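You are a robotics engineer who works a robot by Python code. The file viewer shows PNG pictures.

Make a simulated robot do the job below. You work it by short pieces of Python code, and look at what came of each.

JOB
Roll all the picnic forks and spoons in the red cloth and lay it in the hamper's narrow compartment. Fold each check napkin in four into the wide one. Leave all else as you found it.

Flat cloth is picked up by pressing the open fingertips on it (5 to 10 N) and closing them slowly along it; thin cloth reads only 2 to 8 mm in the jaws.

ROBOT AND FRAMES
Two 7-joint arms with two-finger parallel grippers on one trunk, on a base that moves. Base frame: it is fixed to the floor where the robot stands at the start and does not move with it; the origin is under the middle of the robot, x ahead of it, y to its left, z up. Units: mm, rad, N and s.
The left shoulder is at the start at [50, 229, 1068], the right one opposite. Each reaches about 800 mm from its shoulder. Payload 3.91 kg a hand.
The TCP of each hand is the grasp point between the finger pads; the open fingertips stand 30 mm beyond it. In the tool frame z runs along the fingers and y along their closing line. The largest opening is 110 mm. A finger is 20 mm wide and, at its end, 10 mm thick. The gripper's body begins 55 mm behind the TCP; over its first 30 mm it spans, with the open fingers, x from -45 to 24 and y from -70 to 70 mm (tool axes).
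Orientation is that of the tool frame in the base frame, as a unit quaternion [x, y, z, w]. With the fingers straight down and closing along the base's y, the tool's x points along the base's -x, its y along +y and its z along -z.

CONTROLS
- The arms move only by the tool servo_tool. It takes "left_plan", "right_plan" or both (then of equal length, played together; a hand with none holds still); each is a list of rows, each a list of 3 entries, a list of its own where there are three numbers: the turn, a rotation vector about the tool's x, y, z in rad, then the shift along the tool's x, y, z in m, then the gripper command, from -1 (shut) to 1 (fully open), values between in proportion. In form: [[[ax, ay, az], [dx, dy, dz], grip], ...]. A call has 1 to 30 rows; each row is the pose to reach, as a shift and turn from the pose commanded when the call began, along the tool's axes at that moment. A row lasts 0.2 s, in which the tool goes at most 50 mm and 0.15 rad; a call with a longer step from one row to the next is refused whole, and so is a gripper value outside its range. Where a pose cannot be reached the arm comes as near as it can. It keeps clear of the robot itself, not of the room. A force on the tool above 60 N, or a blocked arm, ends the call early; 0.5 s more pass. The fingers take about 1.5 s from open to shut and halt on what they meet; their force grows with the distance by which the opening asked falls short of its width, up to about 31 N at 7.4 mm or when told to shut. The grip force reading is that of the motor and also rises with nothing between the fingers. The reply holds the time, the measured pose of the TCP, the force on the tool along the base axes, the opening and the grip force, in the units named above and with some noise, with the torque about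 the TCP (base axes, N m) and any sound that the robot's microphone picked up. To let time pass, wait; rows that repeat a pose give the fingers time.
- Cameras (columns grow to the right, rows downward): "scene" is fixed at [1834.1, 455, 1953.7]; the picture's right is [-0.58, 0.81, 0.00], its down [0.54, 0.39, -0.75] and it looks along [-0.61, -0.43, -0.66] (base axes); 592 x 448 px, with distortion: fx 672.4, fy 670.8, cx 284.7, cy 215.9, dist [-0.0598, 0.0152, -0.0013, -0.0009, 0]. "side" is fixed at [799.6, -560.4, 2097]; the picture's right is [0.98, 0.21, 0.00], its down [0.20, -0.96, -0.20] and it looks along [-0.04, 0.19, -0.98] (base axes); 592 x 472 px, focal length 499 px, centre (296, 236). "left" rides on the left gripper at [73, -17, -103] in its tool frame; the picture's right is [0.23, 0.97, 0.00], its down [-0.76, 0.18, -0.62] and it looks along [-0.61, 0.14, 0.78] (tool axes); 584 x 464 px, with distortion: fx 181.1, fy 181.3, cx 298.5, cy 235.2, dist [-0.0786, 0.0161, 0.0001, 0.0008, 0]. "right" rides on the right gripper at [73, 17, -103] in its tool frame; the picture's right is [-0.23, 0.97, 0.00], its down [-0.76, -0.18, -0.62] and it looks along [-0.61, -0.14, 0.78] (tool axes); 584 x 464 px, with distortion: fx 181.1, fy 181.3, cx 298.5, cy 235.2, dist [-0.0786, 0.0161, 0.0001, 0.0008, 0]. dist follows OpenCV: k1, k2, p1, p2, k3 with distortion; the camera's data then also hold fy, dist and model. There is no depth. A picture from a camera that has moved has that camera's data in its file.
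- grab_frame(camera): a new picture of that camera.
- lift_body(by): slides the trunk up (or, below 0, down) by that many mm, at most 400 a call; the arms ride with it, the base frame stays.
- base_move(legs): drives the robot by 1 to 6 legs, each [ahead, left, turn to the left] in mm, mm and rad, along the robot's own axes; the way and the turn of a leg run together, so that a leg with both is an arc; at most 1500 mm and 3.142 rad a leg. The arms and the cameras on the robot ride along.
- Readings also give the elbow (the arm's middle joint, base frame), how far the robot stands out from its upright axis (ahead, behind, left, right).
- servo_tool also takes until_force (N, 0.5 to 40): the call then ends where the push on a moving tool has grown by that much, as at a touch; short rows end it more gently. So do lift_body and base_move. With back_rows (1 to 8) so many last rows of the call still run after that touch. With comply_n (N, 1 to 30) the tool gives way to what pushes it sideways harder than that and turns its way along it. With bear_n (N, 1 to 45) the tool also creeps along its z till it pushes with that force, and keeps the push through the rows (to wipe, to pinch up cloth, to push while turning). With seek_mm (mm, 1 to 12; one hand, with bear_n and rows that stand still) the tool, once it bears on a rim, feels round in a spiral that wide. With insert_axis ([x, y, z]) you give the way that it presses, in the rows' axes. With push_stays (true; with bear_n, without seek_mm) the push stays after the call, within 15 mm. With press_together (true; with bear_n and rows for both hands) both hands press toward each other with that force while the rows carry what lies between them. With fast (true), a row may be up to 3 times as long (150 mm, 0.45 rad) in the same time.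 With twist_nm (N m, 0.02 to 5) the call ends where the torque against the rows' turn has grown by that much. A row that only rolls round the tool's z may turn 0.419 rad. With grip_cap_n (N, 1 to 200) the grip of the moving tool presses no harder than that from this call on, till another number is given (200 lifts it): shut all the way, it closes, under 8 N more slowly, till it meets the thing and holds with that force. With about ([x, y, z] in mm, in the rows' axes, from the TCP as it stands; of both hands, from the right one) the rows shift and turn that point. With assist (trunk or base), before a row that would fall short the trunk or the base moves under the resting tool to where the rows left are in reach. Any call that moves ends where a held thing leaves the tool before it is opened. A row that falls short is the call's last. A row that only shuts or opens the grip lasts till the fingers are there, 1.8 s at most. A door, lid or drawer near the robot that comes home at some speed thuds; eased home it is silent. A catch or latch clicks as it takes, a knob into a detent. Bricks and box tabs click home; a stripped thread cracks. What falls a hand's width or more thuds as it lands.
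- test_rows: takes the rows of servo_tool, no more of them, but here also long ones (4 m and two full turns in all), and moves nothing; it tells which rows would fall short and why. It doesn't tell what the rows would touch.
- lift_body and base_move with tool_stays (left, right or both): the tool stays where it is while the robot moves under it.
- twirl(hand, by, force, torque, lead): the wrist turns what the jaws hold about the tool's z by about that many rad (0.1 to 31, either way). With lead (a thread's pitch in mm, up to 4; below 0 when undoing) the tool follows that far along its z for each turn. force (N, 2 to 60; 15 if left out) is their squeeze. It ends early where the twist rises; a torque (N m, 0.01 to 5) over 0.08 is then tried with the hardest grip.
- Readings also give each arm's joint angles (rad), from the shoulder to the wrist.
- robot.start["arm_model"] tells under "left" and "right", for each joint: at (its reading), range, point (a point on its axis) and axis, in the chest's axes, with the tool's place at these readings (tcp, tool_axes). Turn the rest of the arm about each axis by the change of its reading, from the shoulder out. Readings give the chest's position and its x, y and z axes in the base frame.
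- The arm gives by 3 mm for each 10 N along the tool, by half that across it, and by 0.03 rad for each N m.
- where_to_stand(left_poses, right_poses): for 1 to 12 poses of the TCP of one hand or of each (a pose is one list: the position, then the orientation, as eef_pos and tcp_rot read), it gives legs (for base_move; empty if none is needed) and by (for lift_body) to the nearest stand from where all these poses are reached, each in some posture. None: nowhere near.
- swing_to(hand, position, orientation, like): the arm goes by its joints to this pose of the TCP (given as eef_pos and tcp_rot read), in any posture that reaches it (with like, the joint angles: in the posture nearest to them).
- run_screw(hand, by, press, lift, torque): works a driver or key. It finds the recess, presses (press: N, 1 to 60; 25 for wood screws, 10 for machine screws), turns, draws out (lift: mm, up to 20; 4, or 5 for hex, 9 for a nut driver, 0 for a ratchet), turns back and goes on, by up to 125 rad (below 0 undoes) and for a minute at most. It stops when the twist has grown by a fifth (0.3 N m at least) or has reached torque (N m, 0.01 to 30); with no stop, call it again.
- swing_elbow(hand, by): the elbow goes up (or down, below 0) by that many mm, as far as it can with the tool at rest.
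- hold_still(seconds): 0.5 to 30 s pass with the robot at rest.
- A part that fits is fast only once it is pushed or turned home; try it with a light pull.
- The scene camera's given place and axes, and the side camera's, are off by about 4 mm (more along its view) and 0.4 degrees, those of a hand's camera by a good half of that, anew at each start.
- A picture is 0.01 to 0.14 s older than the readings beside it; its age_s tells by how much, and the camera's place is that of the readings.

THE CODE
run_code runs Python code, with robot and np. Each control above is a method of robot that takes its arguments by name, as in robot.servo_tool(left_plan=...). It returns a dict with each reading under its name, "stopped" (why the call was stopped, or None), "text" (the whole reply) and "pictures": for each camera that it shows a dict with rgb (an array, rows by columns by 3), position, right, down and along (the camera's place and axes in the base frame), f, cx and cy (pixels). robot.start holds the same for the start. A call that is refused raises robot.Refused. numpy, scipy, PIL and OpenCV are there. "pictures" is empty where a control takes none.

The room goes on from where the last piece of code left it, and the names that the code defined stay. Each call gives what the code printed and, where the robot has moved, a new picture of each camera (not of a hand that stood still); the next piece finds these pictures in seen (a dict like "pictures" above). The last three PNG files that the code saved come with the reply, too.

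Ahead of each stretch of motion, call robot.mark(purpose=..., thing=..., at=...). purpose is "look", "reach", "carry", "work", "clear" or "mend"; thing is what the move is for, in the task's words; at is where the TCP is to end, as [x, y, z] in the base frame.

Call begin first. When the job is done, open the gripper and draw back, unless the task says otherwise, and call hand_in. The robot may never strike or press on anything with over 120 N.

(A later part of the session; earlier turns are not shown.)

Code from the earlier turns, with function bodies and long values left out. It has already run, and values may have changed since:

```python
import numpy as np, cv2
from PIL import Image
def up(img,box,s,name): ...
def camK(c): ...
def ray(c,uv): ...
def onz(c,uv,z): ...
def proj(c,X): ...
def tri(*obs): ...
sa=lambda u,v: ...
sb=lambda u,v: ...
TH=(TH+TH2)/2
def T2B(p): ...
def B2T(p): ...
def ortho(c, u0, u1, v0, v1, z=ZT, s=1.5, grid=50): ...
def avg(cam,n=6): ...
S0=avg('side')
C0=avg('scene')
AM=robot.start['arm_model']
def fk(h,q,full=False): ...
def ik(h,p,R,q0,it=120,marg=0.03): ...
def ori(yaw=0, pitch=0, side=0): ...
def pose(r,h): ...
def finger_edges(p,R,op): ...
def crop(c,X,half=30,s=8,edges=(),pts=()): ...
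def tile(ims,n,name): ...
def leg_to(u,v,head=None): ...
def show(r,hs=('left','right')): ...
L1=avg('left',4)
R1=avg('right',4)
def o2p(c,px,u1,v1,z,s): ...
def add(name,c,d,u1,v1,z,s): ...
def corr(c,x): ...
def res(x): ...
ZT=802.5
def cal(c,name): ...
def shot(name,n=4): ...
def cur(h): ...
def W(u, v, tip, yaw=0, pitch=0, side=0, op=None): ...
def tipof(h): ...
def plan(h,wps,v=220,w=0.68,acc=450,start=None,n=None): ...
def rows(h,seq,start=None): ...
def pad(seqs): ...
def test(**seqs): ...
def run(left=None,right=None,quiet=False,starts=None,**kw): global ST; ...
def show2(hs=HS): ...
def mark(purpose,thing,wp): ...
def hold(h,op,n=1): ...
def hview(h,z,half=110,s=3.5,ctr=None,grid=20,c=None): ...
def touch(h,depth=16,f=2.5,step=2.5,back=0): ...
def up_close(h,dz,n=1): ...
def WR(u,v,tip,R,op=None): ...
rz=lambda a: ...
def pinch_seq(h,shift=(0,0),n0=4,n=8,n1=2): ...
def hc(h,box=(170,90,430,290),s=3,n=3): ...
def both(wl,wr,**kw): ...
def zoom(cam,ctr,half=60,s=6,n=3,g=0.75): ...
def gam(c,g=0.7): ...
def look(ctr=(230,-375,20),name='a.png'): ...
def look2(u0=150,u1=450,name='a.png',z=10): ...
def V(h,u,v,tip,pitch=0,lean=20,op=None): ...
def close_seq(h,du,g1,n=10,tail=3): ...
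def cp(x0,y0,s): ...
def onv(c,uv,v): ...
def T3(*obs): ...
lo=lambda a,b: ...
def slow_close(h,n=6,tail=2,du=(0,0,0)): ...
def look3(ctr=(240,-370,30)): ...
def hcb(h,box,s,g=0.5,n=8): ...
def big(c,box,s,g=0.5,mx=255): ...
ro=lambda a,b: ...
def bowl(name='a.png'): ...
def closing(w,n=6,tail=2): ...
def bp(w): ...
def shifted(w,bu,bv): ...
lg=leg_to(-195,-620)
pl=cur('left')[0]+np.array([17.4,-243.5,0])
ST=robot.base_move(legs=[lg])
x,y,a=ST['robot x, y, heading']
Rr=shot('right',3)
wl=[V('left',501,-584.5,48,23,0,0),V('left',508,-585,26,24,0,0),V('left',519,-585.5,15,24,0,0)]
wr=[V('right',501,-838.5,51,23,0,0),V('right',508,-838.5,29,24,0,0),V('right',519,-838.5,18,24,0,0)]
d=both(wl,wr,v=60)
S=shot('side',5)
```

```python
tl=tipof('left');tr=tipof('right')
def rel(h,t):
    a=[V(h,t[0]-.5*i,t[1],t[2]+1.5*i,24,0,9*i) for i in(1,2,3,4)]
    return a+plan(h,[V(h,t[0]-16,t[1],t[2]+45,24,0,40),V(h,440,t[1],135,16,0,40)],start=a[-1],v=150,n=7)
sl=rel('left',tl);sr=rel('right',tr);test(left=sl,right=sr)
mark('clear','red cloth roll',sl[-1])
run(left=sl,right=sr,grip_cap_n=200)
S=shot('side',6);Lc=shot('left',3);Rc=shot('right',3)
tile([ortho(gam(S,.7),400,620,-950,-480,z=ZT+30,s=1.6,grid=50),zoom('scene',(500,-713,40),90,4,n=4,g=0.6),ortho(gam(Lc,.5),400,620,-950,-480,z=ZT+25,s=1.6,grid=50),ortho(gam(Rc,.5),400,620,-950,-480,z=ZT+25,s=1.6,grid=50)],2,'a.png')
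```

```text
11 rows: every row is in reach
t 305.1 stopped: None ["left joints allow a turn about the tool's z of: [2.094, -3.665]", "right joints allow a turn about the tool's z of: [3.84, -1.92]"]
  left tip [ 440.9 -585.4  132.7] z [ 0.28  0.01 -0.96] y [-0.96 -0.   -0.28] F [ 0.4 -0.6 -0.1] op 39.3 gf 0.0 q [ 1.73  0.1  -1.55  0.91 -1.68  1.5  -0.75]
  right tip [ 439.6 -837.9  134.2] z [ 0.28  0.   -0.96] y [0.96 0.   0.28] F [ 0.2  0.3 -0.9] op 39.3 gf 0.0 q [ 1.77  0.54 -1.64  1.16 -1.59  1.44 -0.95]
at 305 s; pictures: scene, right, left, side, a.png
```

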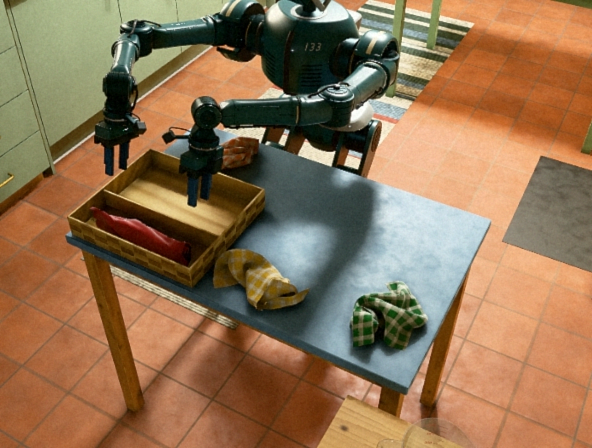

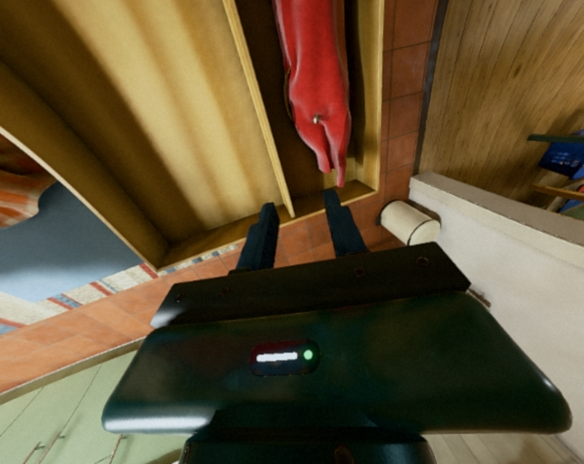

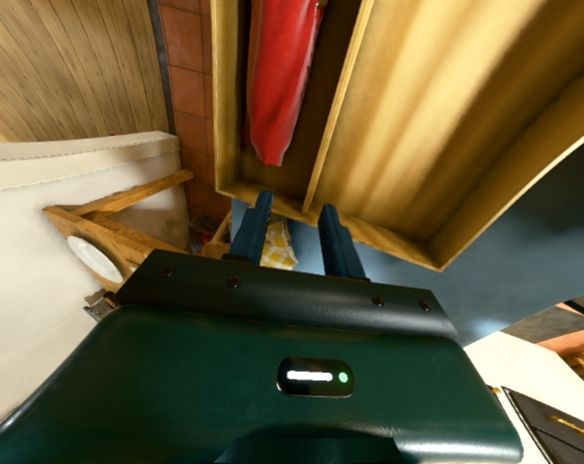

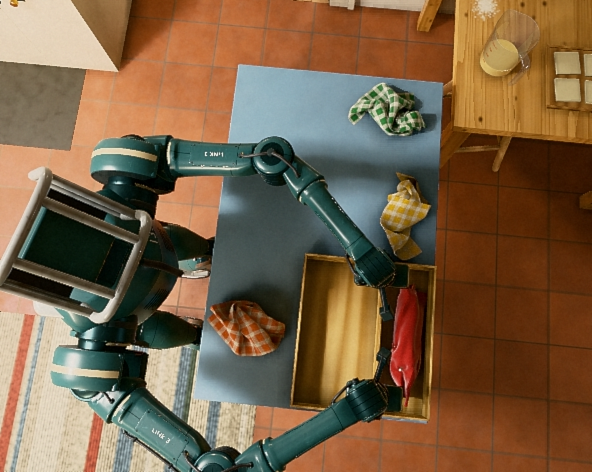

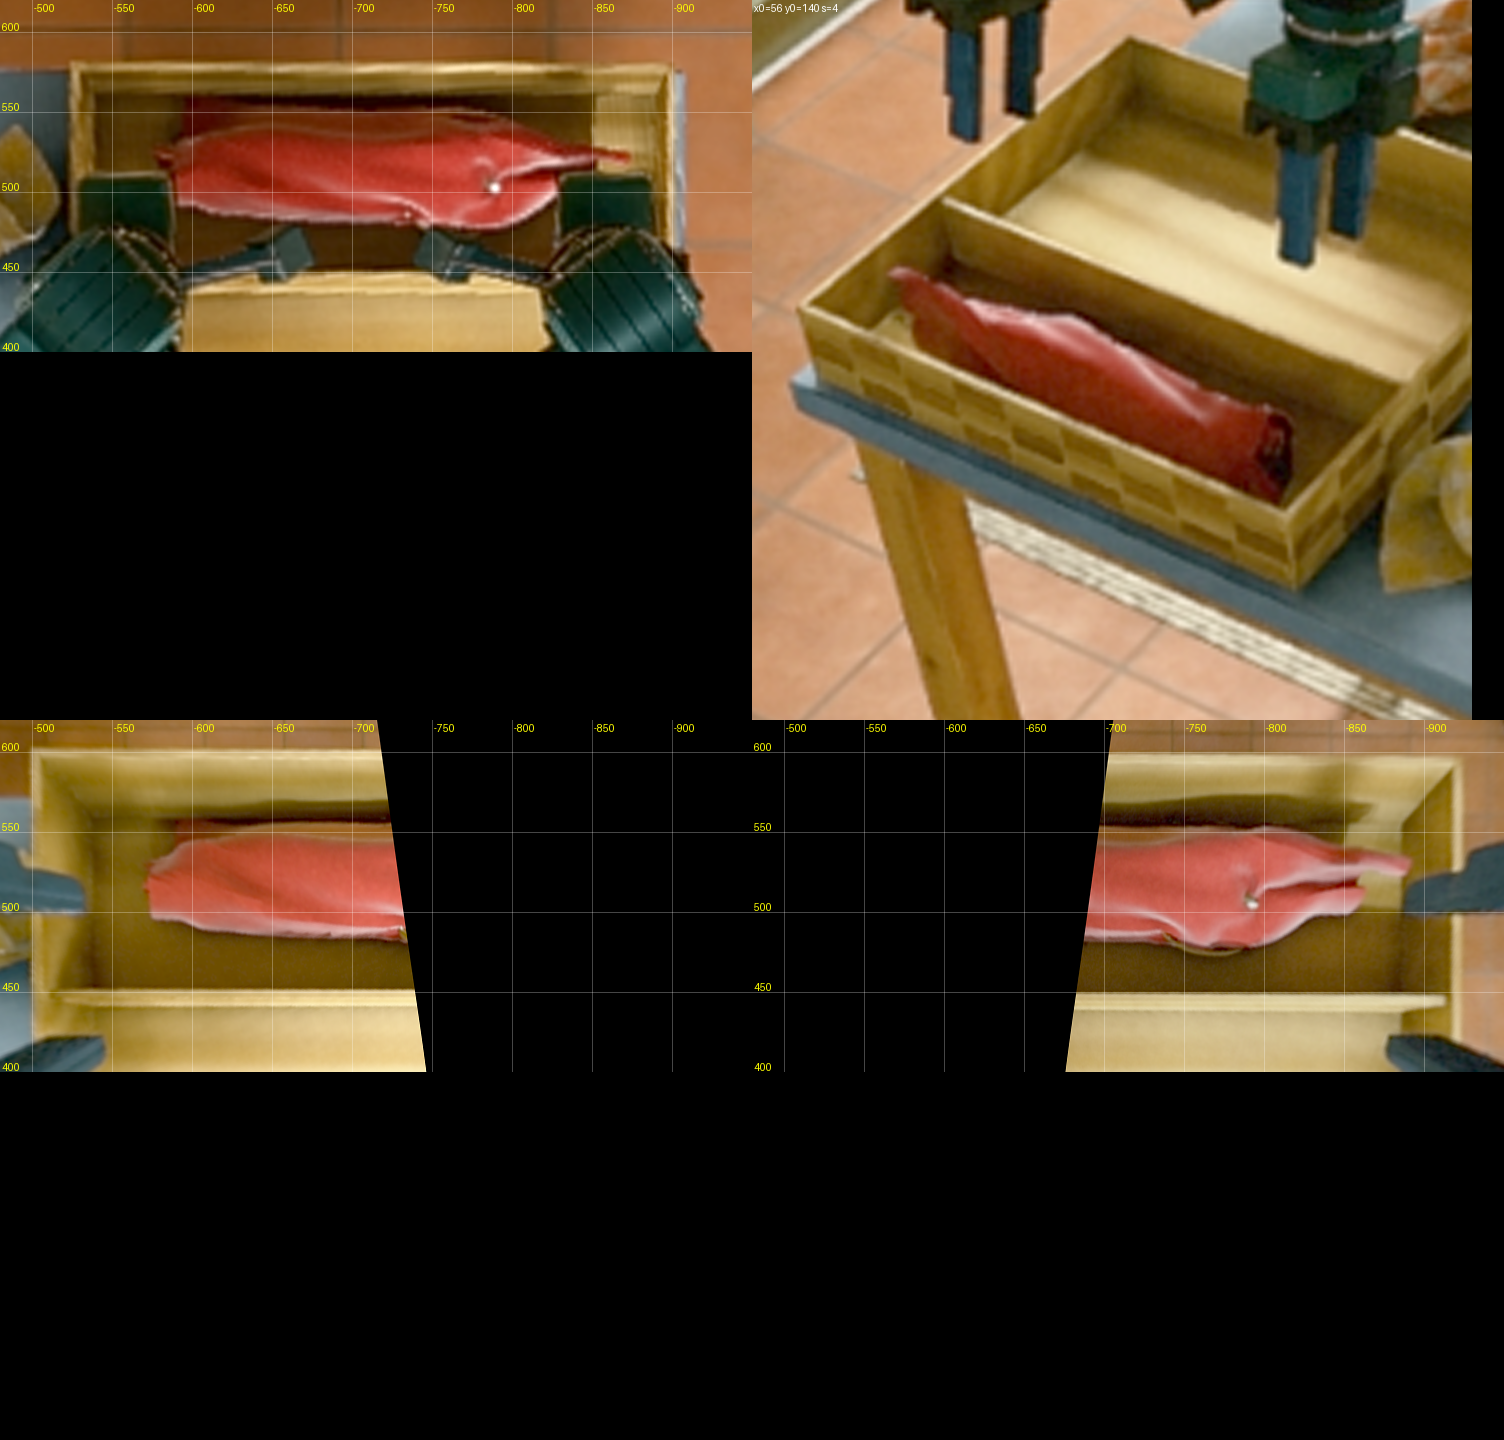

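```python
S=shot('side',12);C=shot('scene',12)
SO=S
tile([ortho(gam(S,.7),-20,250,-830,-620,z=ZT+12,s=4.4,grid=50),crop(gam(C,.7),T2B([110,-725,ZT+15]),40,12)],2,'a.png')
ims=[]
for c in (S0,C0,L1,R1):
    try: print([k for k in c.keys()], B2T(c['position']).round())
    except Exception as e: print(e)
crop(gam(C0,.7),T2B([110,-725,ZT+15]),45,10).save('b.png')
```

```text
['position', 'right', 'down', 'along', 'f', 'cx', 'cy', 'age_s', 'rgb'] [ 236. -735. 2097.]
['position', 'right', 'down', 'along', 'f', 'cx', 'cy', 'fy', 'dist', 'model', 'age_s', 'rgb'] [1376.  161. 1954.]
['position', 'right', 'down', 'along', 'f', 'cx', 'cy', 'fy', 'dist', 'model', 'age_s', 'rgb'] [ 227. -255. 1144.]
['position', 'right', 'down', 'along', 'f', 'cx', 'cy', 'fy', 'dist', 'model', 'age_s', 'rgb'] [ 154. -565. 1093.]
at 305 s; pictures: a.png, b.png
```

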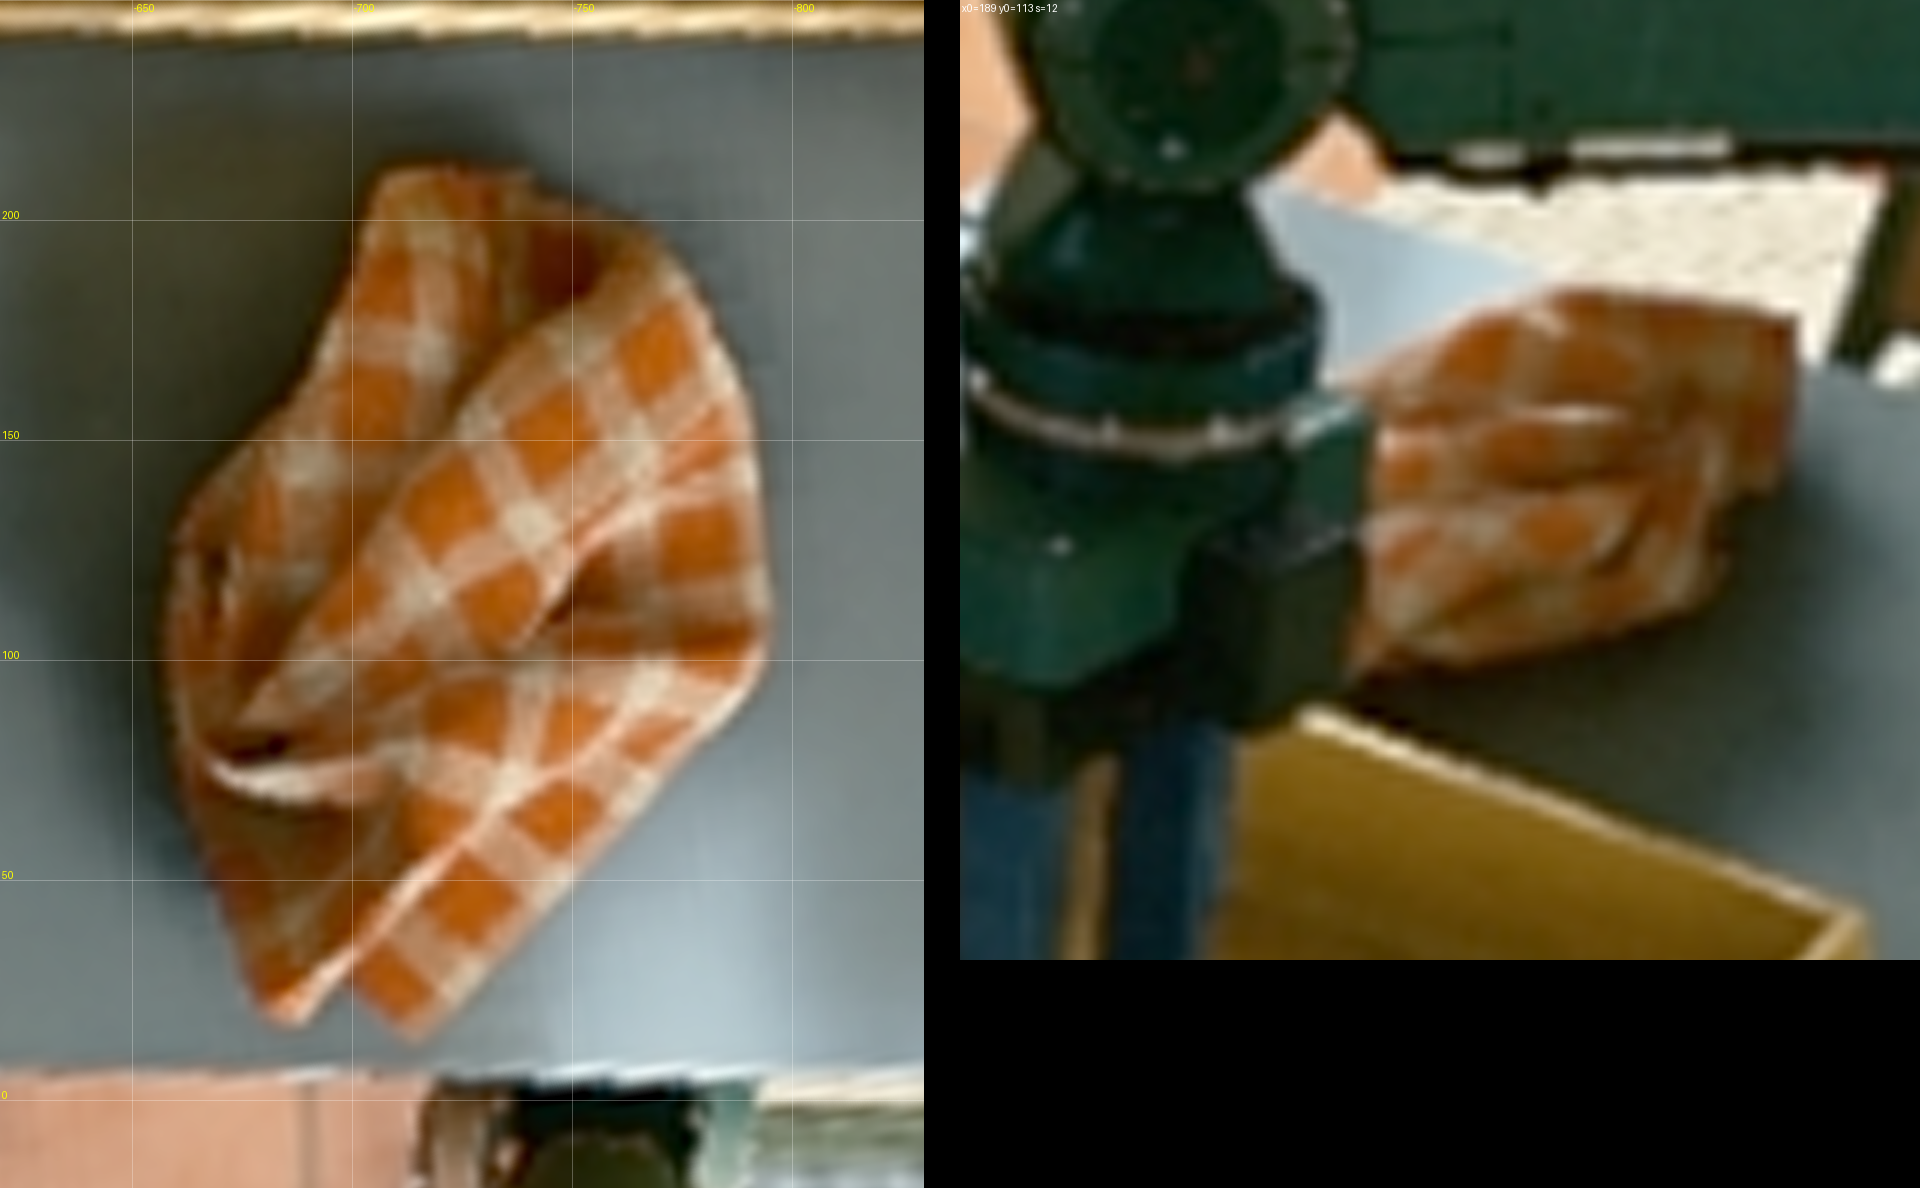

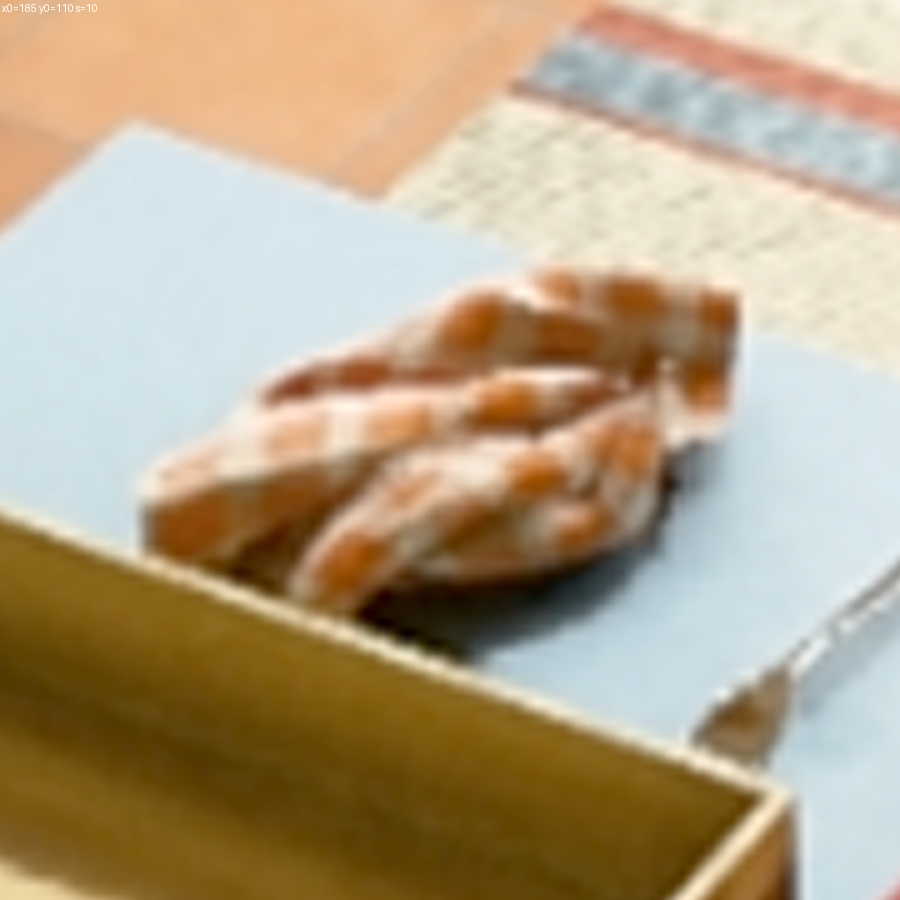

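```python
wl=[V('left',360,-520,165,8,30,40),V('left',250,-450,190,0,70,50)]
wr=[V('right',320,-820,130,8,0,40),V('right',205,-785,95,0,0,44)]
d=both(wl,wr);test(**d)
mark('reach','orange check napkin',wr[-1])
run(**d)
Lc=shot('left',4);Rc=shot('right',4);C=shot('scene',6)
tile([ortho(gam(Rc,.6),-20,250,-830,-620,z=ZT+20,s=4,grid=50),crop(gam(Lc,.6),T2B([130,-725,ZT+15]),60,8)],2,'a.png')
```

```text
12 rows: every row is in reach
t 308.0 stopped: None ["left joints allow a turn about the tool's z of: [2.094, -4.363]", "right joints allow a turn about the tool's z of: [3.316, -2.618]"]
  left tip [ 249.8 -449.4  190.7] z [-0.01 -0.94 -0.34] y [-1.    0.01  0.  ] F [ 0.4 -0.8  1.3] op 49.4 gf 0.1 q [ 1.1   1.17 -0.96  1.74 -0.62  1.18 -1.18]
  right tip [ 205.5 -784.4   94.2] z [ 0. -0. -1.] y [ 1. -0.  0.] F [ 0.   0.  -0.1] op 42.4 gf 0.1 q [ 1.78  0.78 -1.63  2.   -1.4   1.59 -0.36]
at 308 s; pictures: scene, right, left, side, a.png
```

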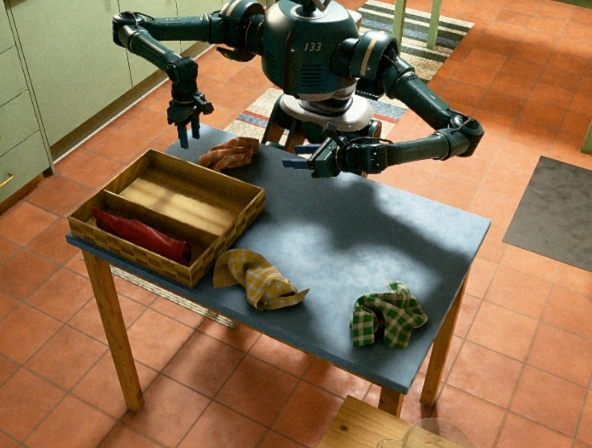

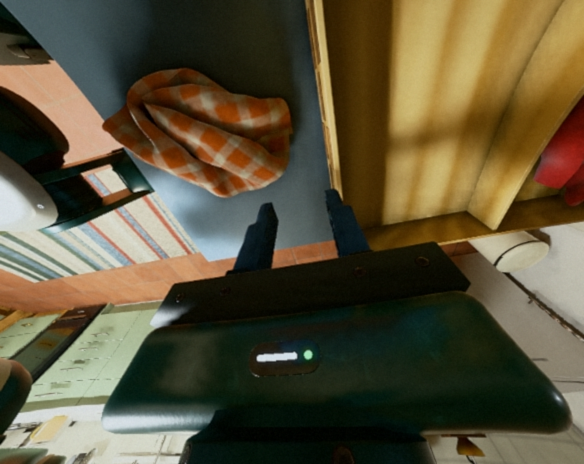

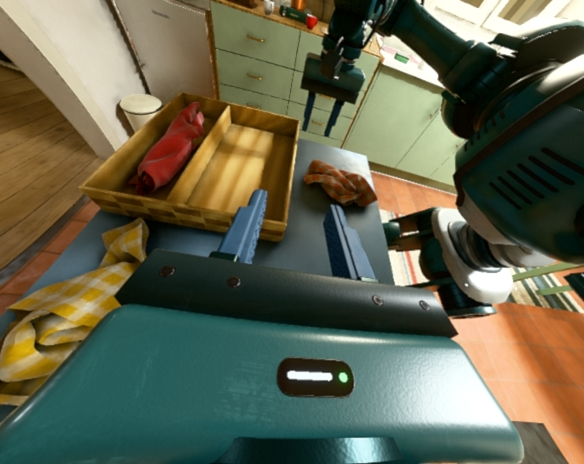

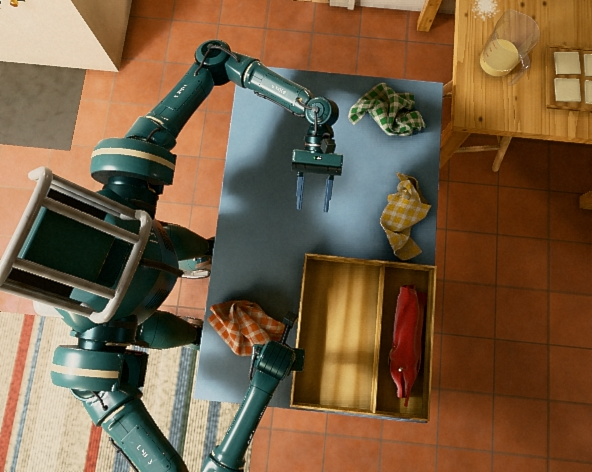

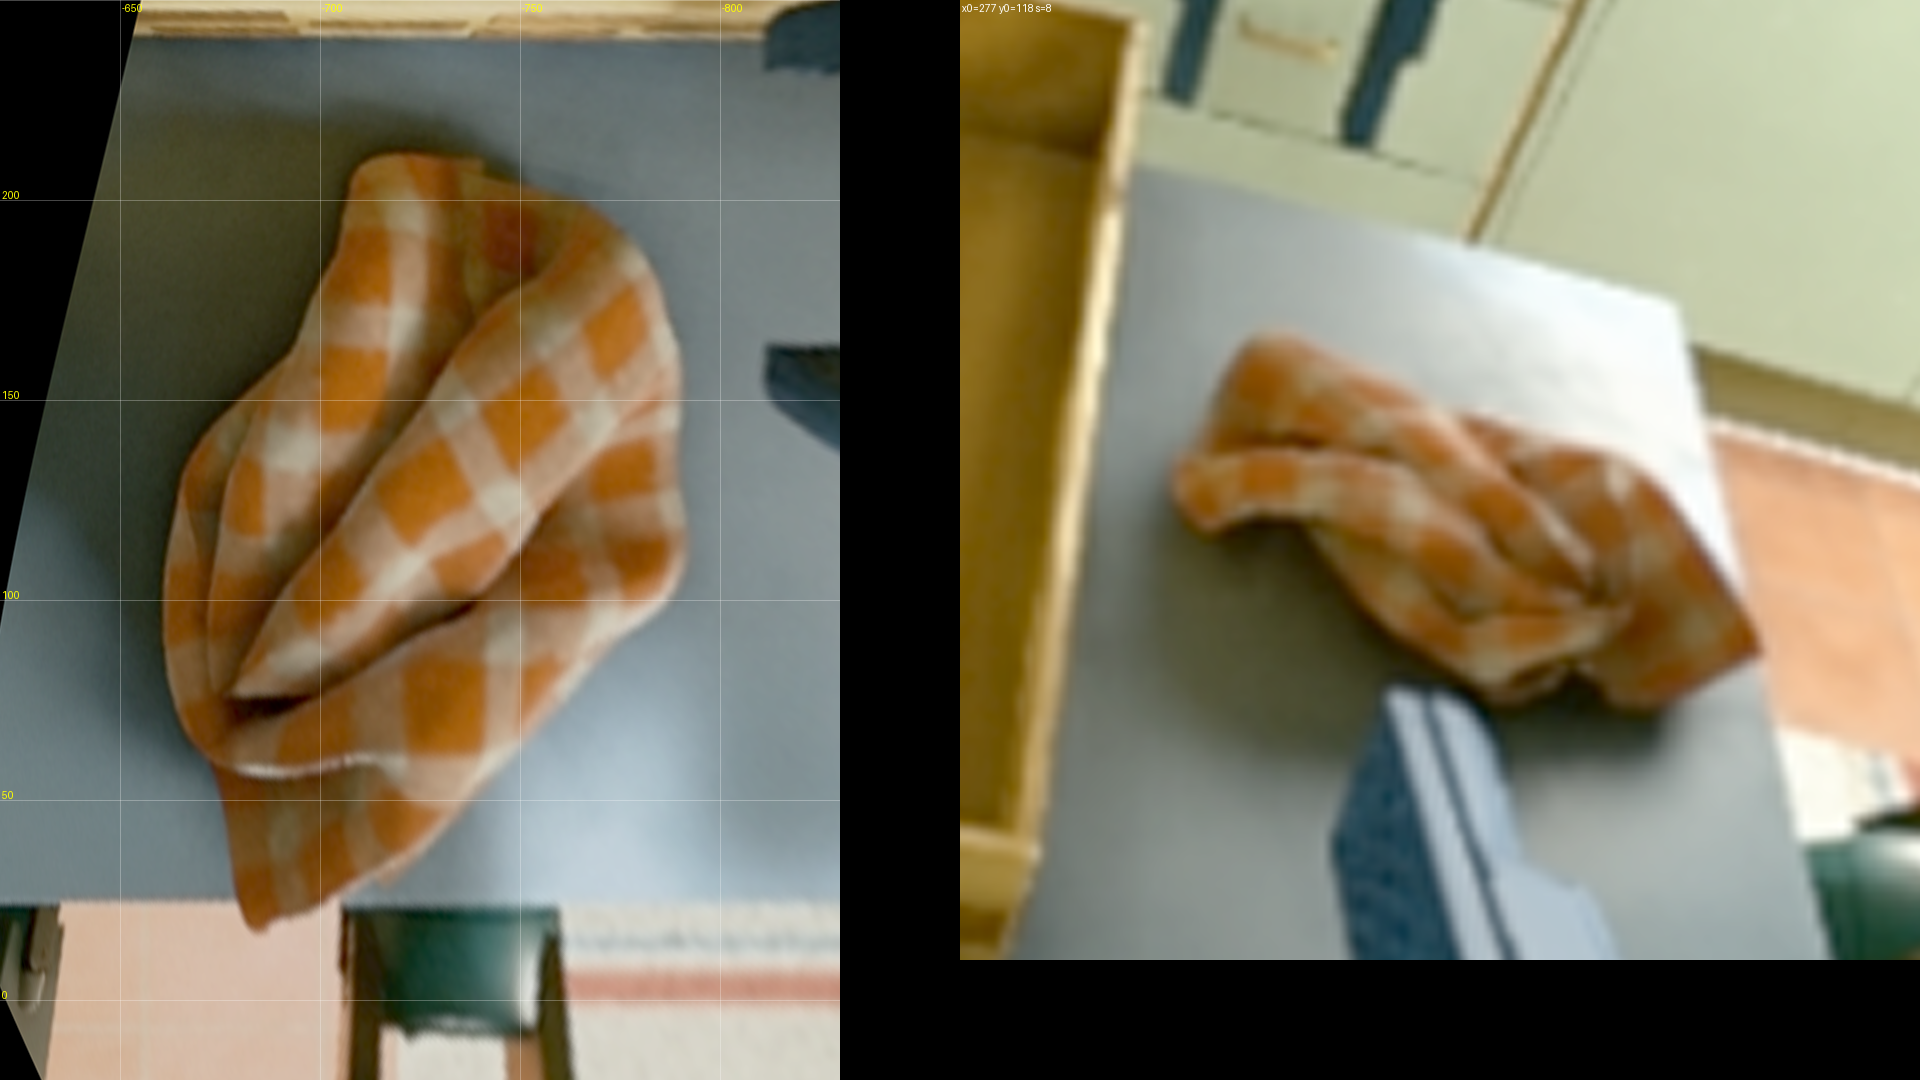

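```python
f=cp(277,118,8)
for px,v in[((220,465),-720),((215,490),-710),((255,532),-706),((330,455),-712),((330,515),-700),((330,333),-775)]:
    p,d_=ray(Lc,f(*px)); 
    P=B2T(p);Q=B2T(p+d_);D=Q-P;X=P+D*(v-P[1])/D[1];print(px,(X-[0,0,ZT]).round(1))
tile([crop(gam(Rc,.5),T2B([195,-735,ZT+15]),30,14),crop(gam(C,.6),T2B([170,-725,ZT+15]),30,14)],2,'a.png')
```

```text
(220, 465) [ 214.3 -720.     2.1]
(215, 490) [ 214.9 -710.     0.3]
(255, 532) [ 199.1 -706.    -9.4]
(330, 455) [ 183.8 -712.    21.7]
(330, 515) [ 179.7 -700.     9.1]
(330, 333) [ 184.3 -775.    20.9]
at 308 s; pictures: a.png
```

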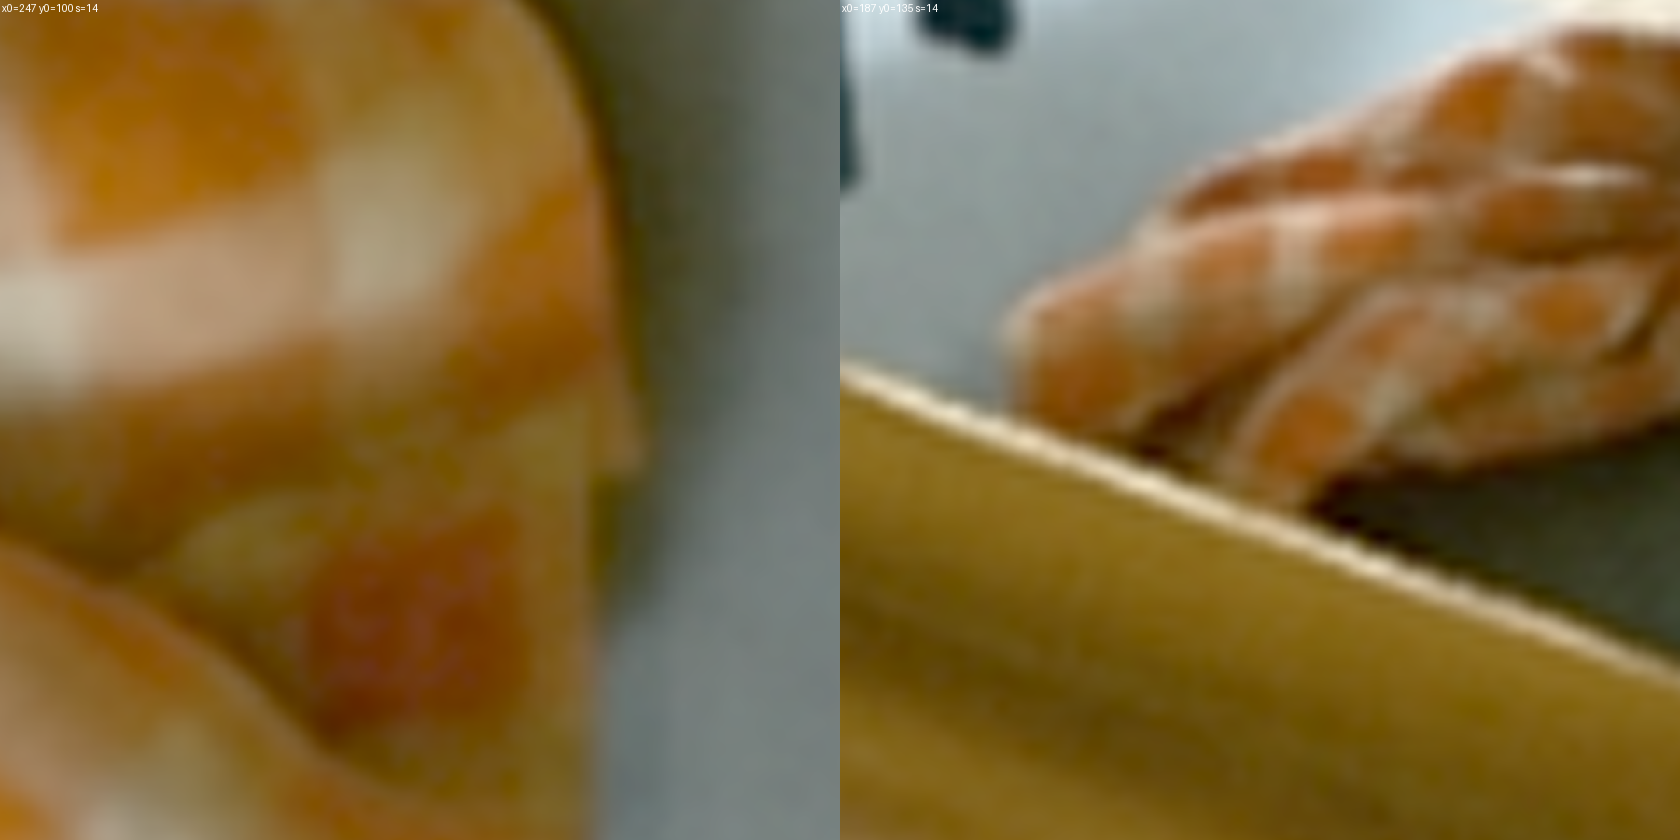

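```python
print(np.round(AM['left']['range'],2).tolist());print(np.round(AM['right']['range'],2).tolist())
x,y,a=ST['robot x, y, heading'];B0=B2T([x,y,0]);print(B0)
bu,bv=-215,-420
def tst(name,wl,wr,bu=bu,bv=bv):
    d=both([shifted(w,bu,bv) for w in wl],[shifted(w,bu,bv) for w in wr],v=240,w=.74,acc=5000)
    d={h:s[::2][-29:]+[s[-1]] for h,s in d.items()}
    print(name,end=' ');test(**d)
c=-360
for lean in(0,20,40):
  for pit in(0,20):
    tst(('hang',lean,pit),[V('left',230,c+130,310,pit,lean,0)],[V('right',230,c-130,310,pit,lean,0)])
for pit in(0,30,45):
  for u in(160,200):
    tst(('fold end',u,pit),[V('left',300,c+130,200,10,15,0),V('left',u,c+130,15,pit,15,0)],[V('right',300,c-130,200,10,15,0),V('right',u,c-130,15,pit,15,0)])
```

```text
[[-1.15, 2.97], [-0.4, 2.57], [-2.57, 2.57], [0.03, 2.51], [-2.86, 2.86], [-2.01, 2.01], [-3.0, 3.0]]
[[-1.15, 2.97], [-0.4, 2.57], [-2.57, 2.57], [0.03, 2.51], [-2.86, 2.86], [-2.01, 2.01], [-3.0, 3.0]]
[-196.04 -618.92    0.  ]
('hang', 0, 0) 6 rows: every row is in reach
('hang', 0, 20) 6 rows: every row is in reach
('hang', 20, 0) 5 rows: every row is in reach
('hang', 20, 20) 5 rows: every row is in reach
('hang', 40, 0) 4 rows: every row is in reach
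('hang', 40, 20) 4 rows: every row is in reach
('fold end', 160, 0) 7 rows: every row is in reach
('fold end', 200, 0) 7 rows: every row is in reach
('fold end', 160, 30) 7 rows: every row is in reach
('fold end', 200, 30) 7 rows: every row is in reach
('fold end', 160, 45) 8 rows: left hand would fall short: row 7, 8 (row 7: joint 4 at its end (1 is at the shoulder); short by 56.0 mm and 0.105 rad; the last pose is in reach with the trunk moved by 100.0 mm; with assist the robot looks for a place from which the rows are in reach)
right hand would fall short: row 7, 8 (row 7: joint 4 at its end (1 is at the shoulder); short by 6.0 mm and 0.017 rad; the last pose is in reach with the trunk moved by 50.0 mm; with assist the robot looks for a place from which the rows are in reach)
('fold end', 200, 45) 8 rows: every row is in reach
at 308 s; pictures: scene, side
```

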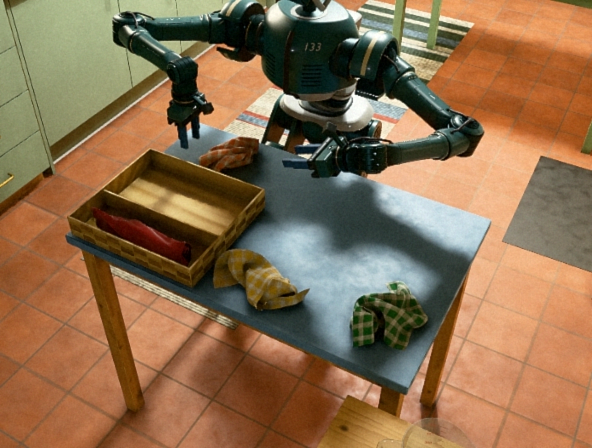

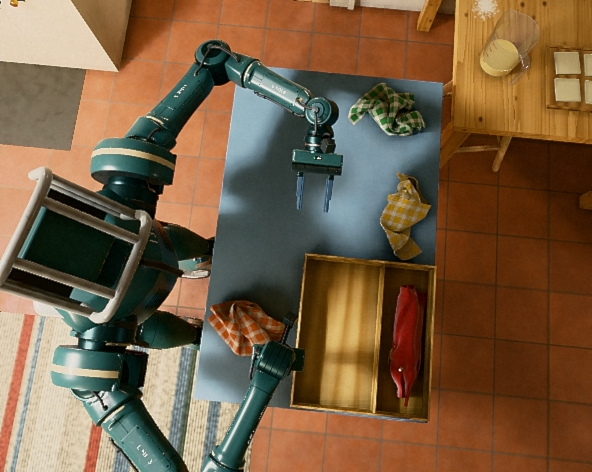

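```python
wr=[W(175,-766,60,-48,0,0,52),W(172,-764,16,-45,0,0,52)]
s=plan('right',wr,v=120)
s=s+closing(wr[-1],5,2)
test(right=s)
mark('reach','orange check napkin',wr[-1])
run(right=s)
tile([hcb('right',(150,0,450,280),2.6,g=.6,n=2),zoom('scene',(170,-740,30),45,8,n=4,g=0.6)],2,'a.png')
```

```text
16 rows: every row is in reach
t 312.5 stopped: None ["right joints allow a turn about the tool's z of: [4.014, -1.92]"]
  right tip [ 171.3 -764.1   16.6] z [-0. -0. -1.] y [ 0.71  0.71 -0.  ] F [-0.4  0.  -0.2] op 7.0 gf 20.7 q [ 1.61  0.76 -1.7   2.13 -1.59  1.48 -0.99]
at 313 s; pictures: scene, right, side, a.png
```

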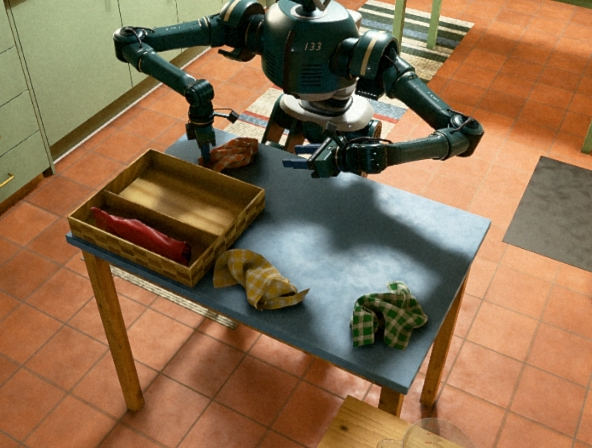

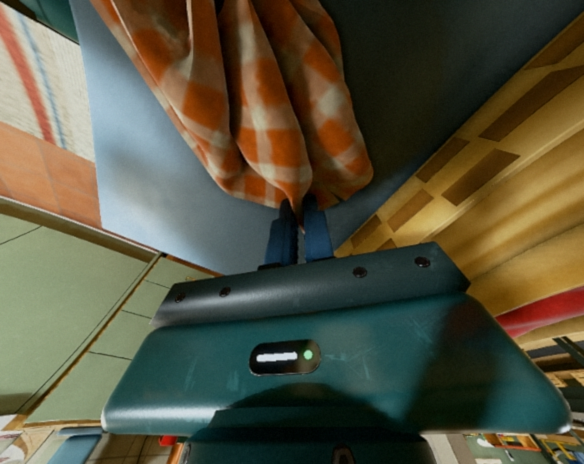

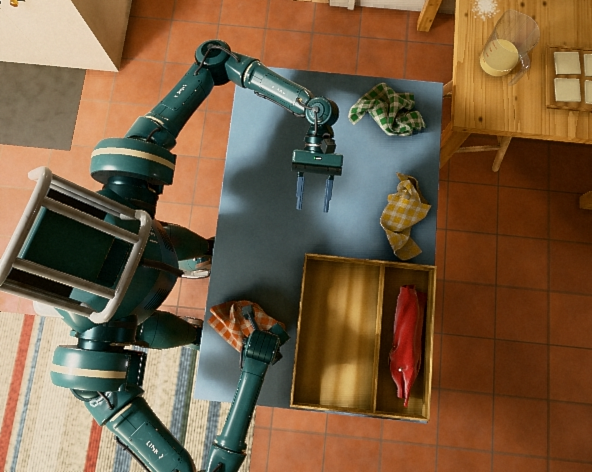

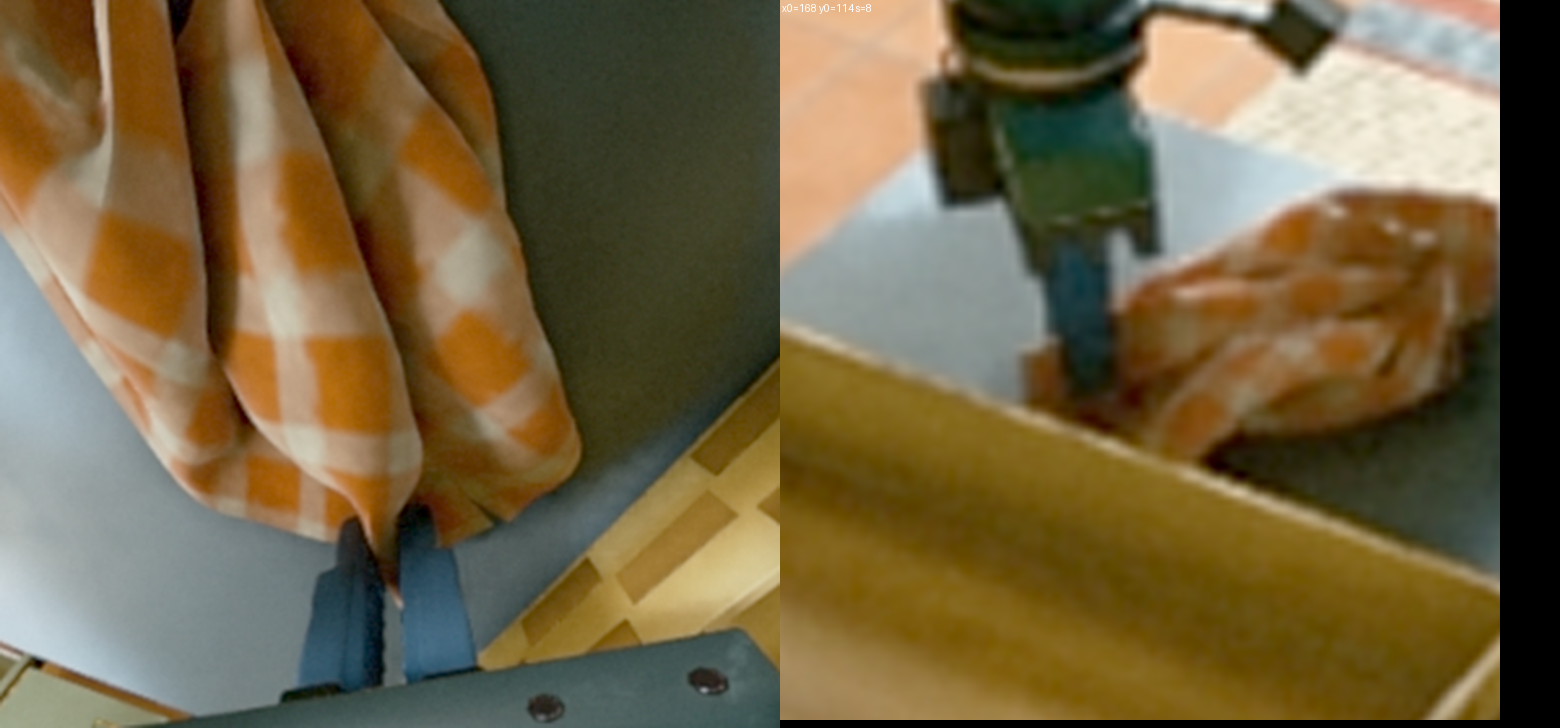

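```python
wr=[W(160,-745,110,-48,0,0,0),V('right',215,-650,345,5,15,0)]
s=plan('right',wr,v=200);test(right=s)
mark('carry','orange check napkin',wr[-1])
run(right=s)
def views(ctr,half=(75,75,110,110),name='a.png',g=.6,n=4):
    global CS
    CS={k:shot(k,n if k in('scene','side') else 2) for k in('scene','side','left','right')}
    X=T2B([ctr[0],ctr[1],ZT+ctr[2]]);ims=[]
    for k,hf in zip(CS,half):
        s=max(1,int(round(375/hf)))
        try: ims.append(crop(gam(CS[k],g),X,hf,s))
        except Exception as e: ims.append(Image.new('RGB',(10,10)))
    tile(ims,2,name)
views((215,-650,190),(94,94,187,187))
```

```text
11 rows: every row is in reach
t 315.1 stopped: None ["right joints allow a turn about the tool's z of: [4.014, -2.793]"]
  right tip [ 214.8 -650.9  345.9] z [ 0.08  0.26 -0.96] y [1.   0.   0.08] F [-0.2  0.1 -0.5] op 2.3 gf 5.3 q [ 2.15  0.4  -1.37  1.48 -1.03  1.73 -0.34]
at 319 s; pictures: scene, right, side, a.png
```

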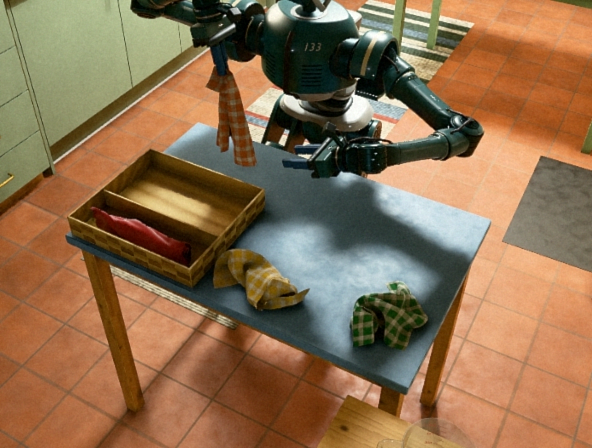

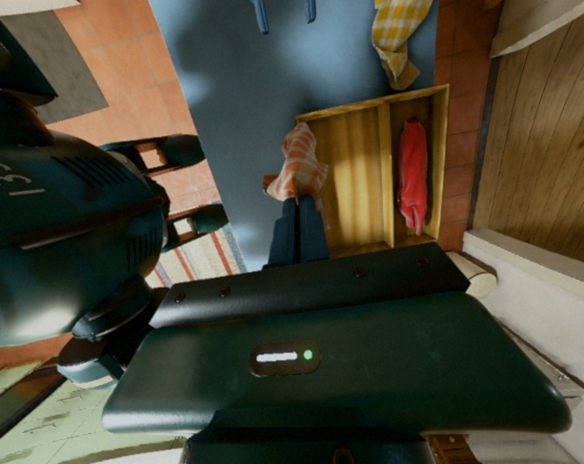

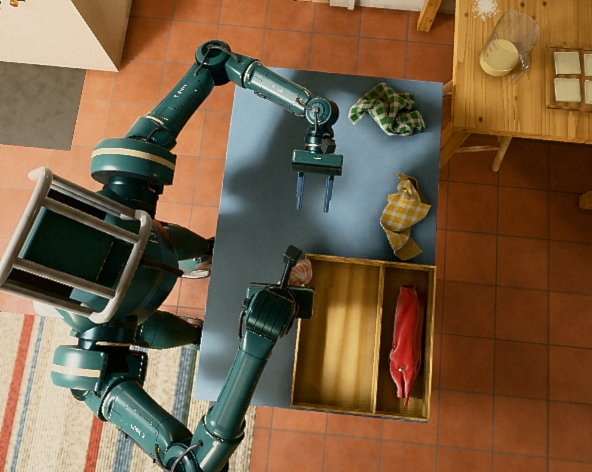

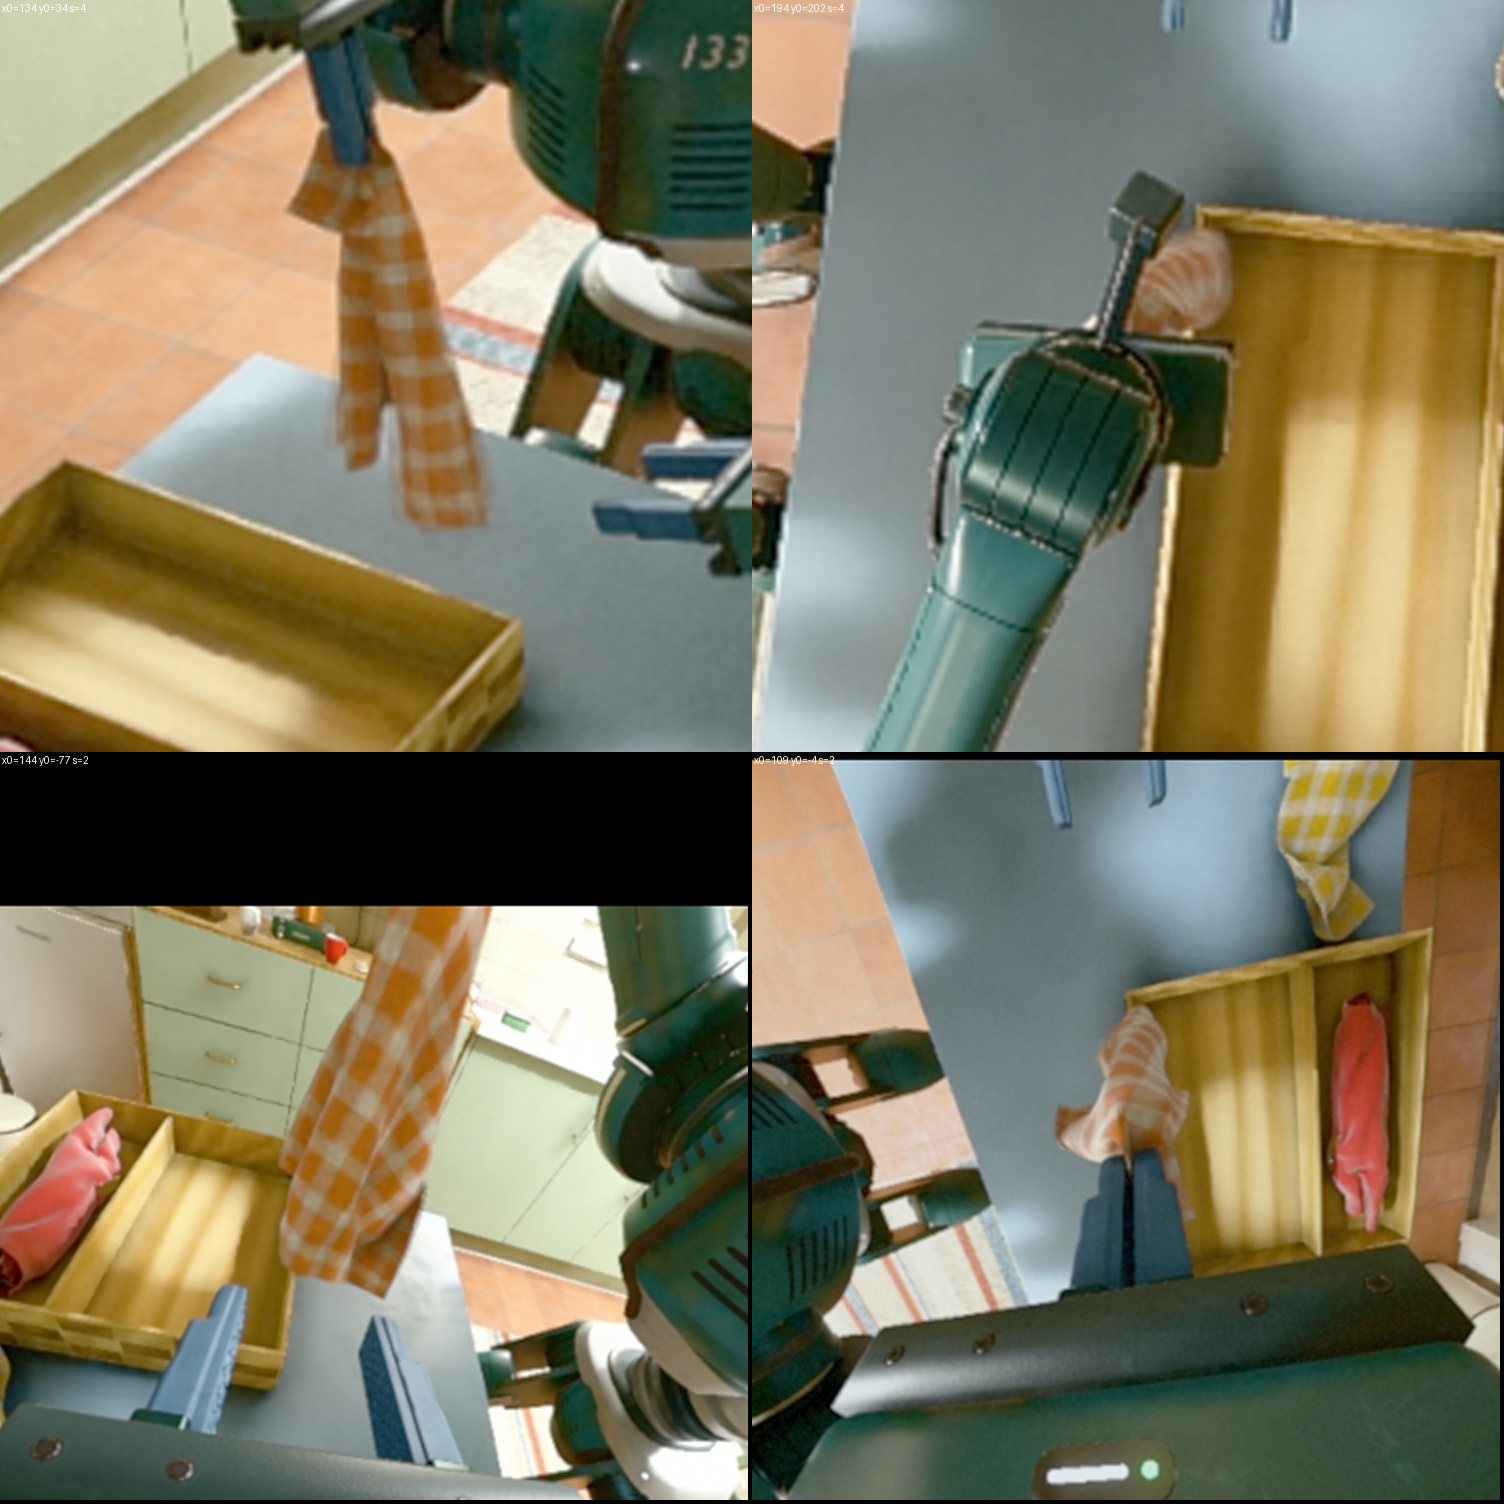

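```python
lg=leg_to(-212,-430);print(lg)
pl=cur('right')[0]+np.array([-16,189,0])
robot.mark(purpose='carry',thing='orange check napkin',at=T2B(pl).round(1).tolist())
ST=robot.base_move(legs=[lg]);show2()
x,y,a=ST['robot x, y, heading'];B0=B2T([x,y,0]);print(B0,a-TH)
t=tipof('right')
views((t[0],t[1]+10,215),(62,62,125,125))
```

```text
[-16.71742862163858, 188.85251742357656, 0.008017700002656905]
t 322.0 stopped: None []
  left tip [ 233.5 -253.7  190.3] z [ 0.   -0.94 -0.34] y [-1. -0.  0.] F [ 0.4 -0.9  1.6] op 49.4 gf 0.1 q [ 1.1   1.17 -0.96  1.74 -0.62  1.18 -1.18]
  right tip [ 199.2 -455.1  345.5] z [ 0.08  0.26 -0.96] y [1.   0.01 0.09] F [-0.  -0.2 -0.4] op 2.3 gf 4.9 q [ 2.15  0.4  -1.37  1.48 -1.03  1.73 -0.34]
[-214.94 -427.49    0.  ] 0.001982299997343104
at 326 s; pictures: scene, right, left, side, a.png
```

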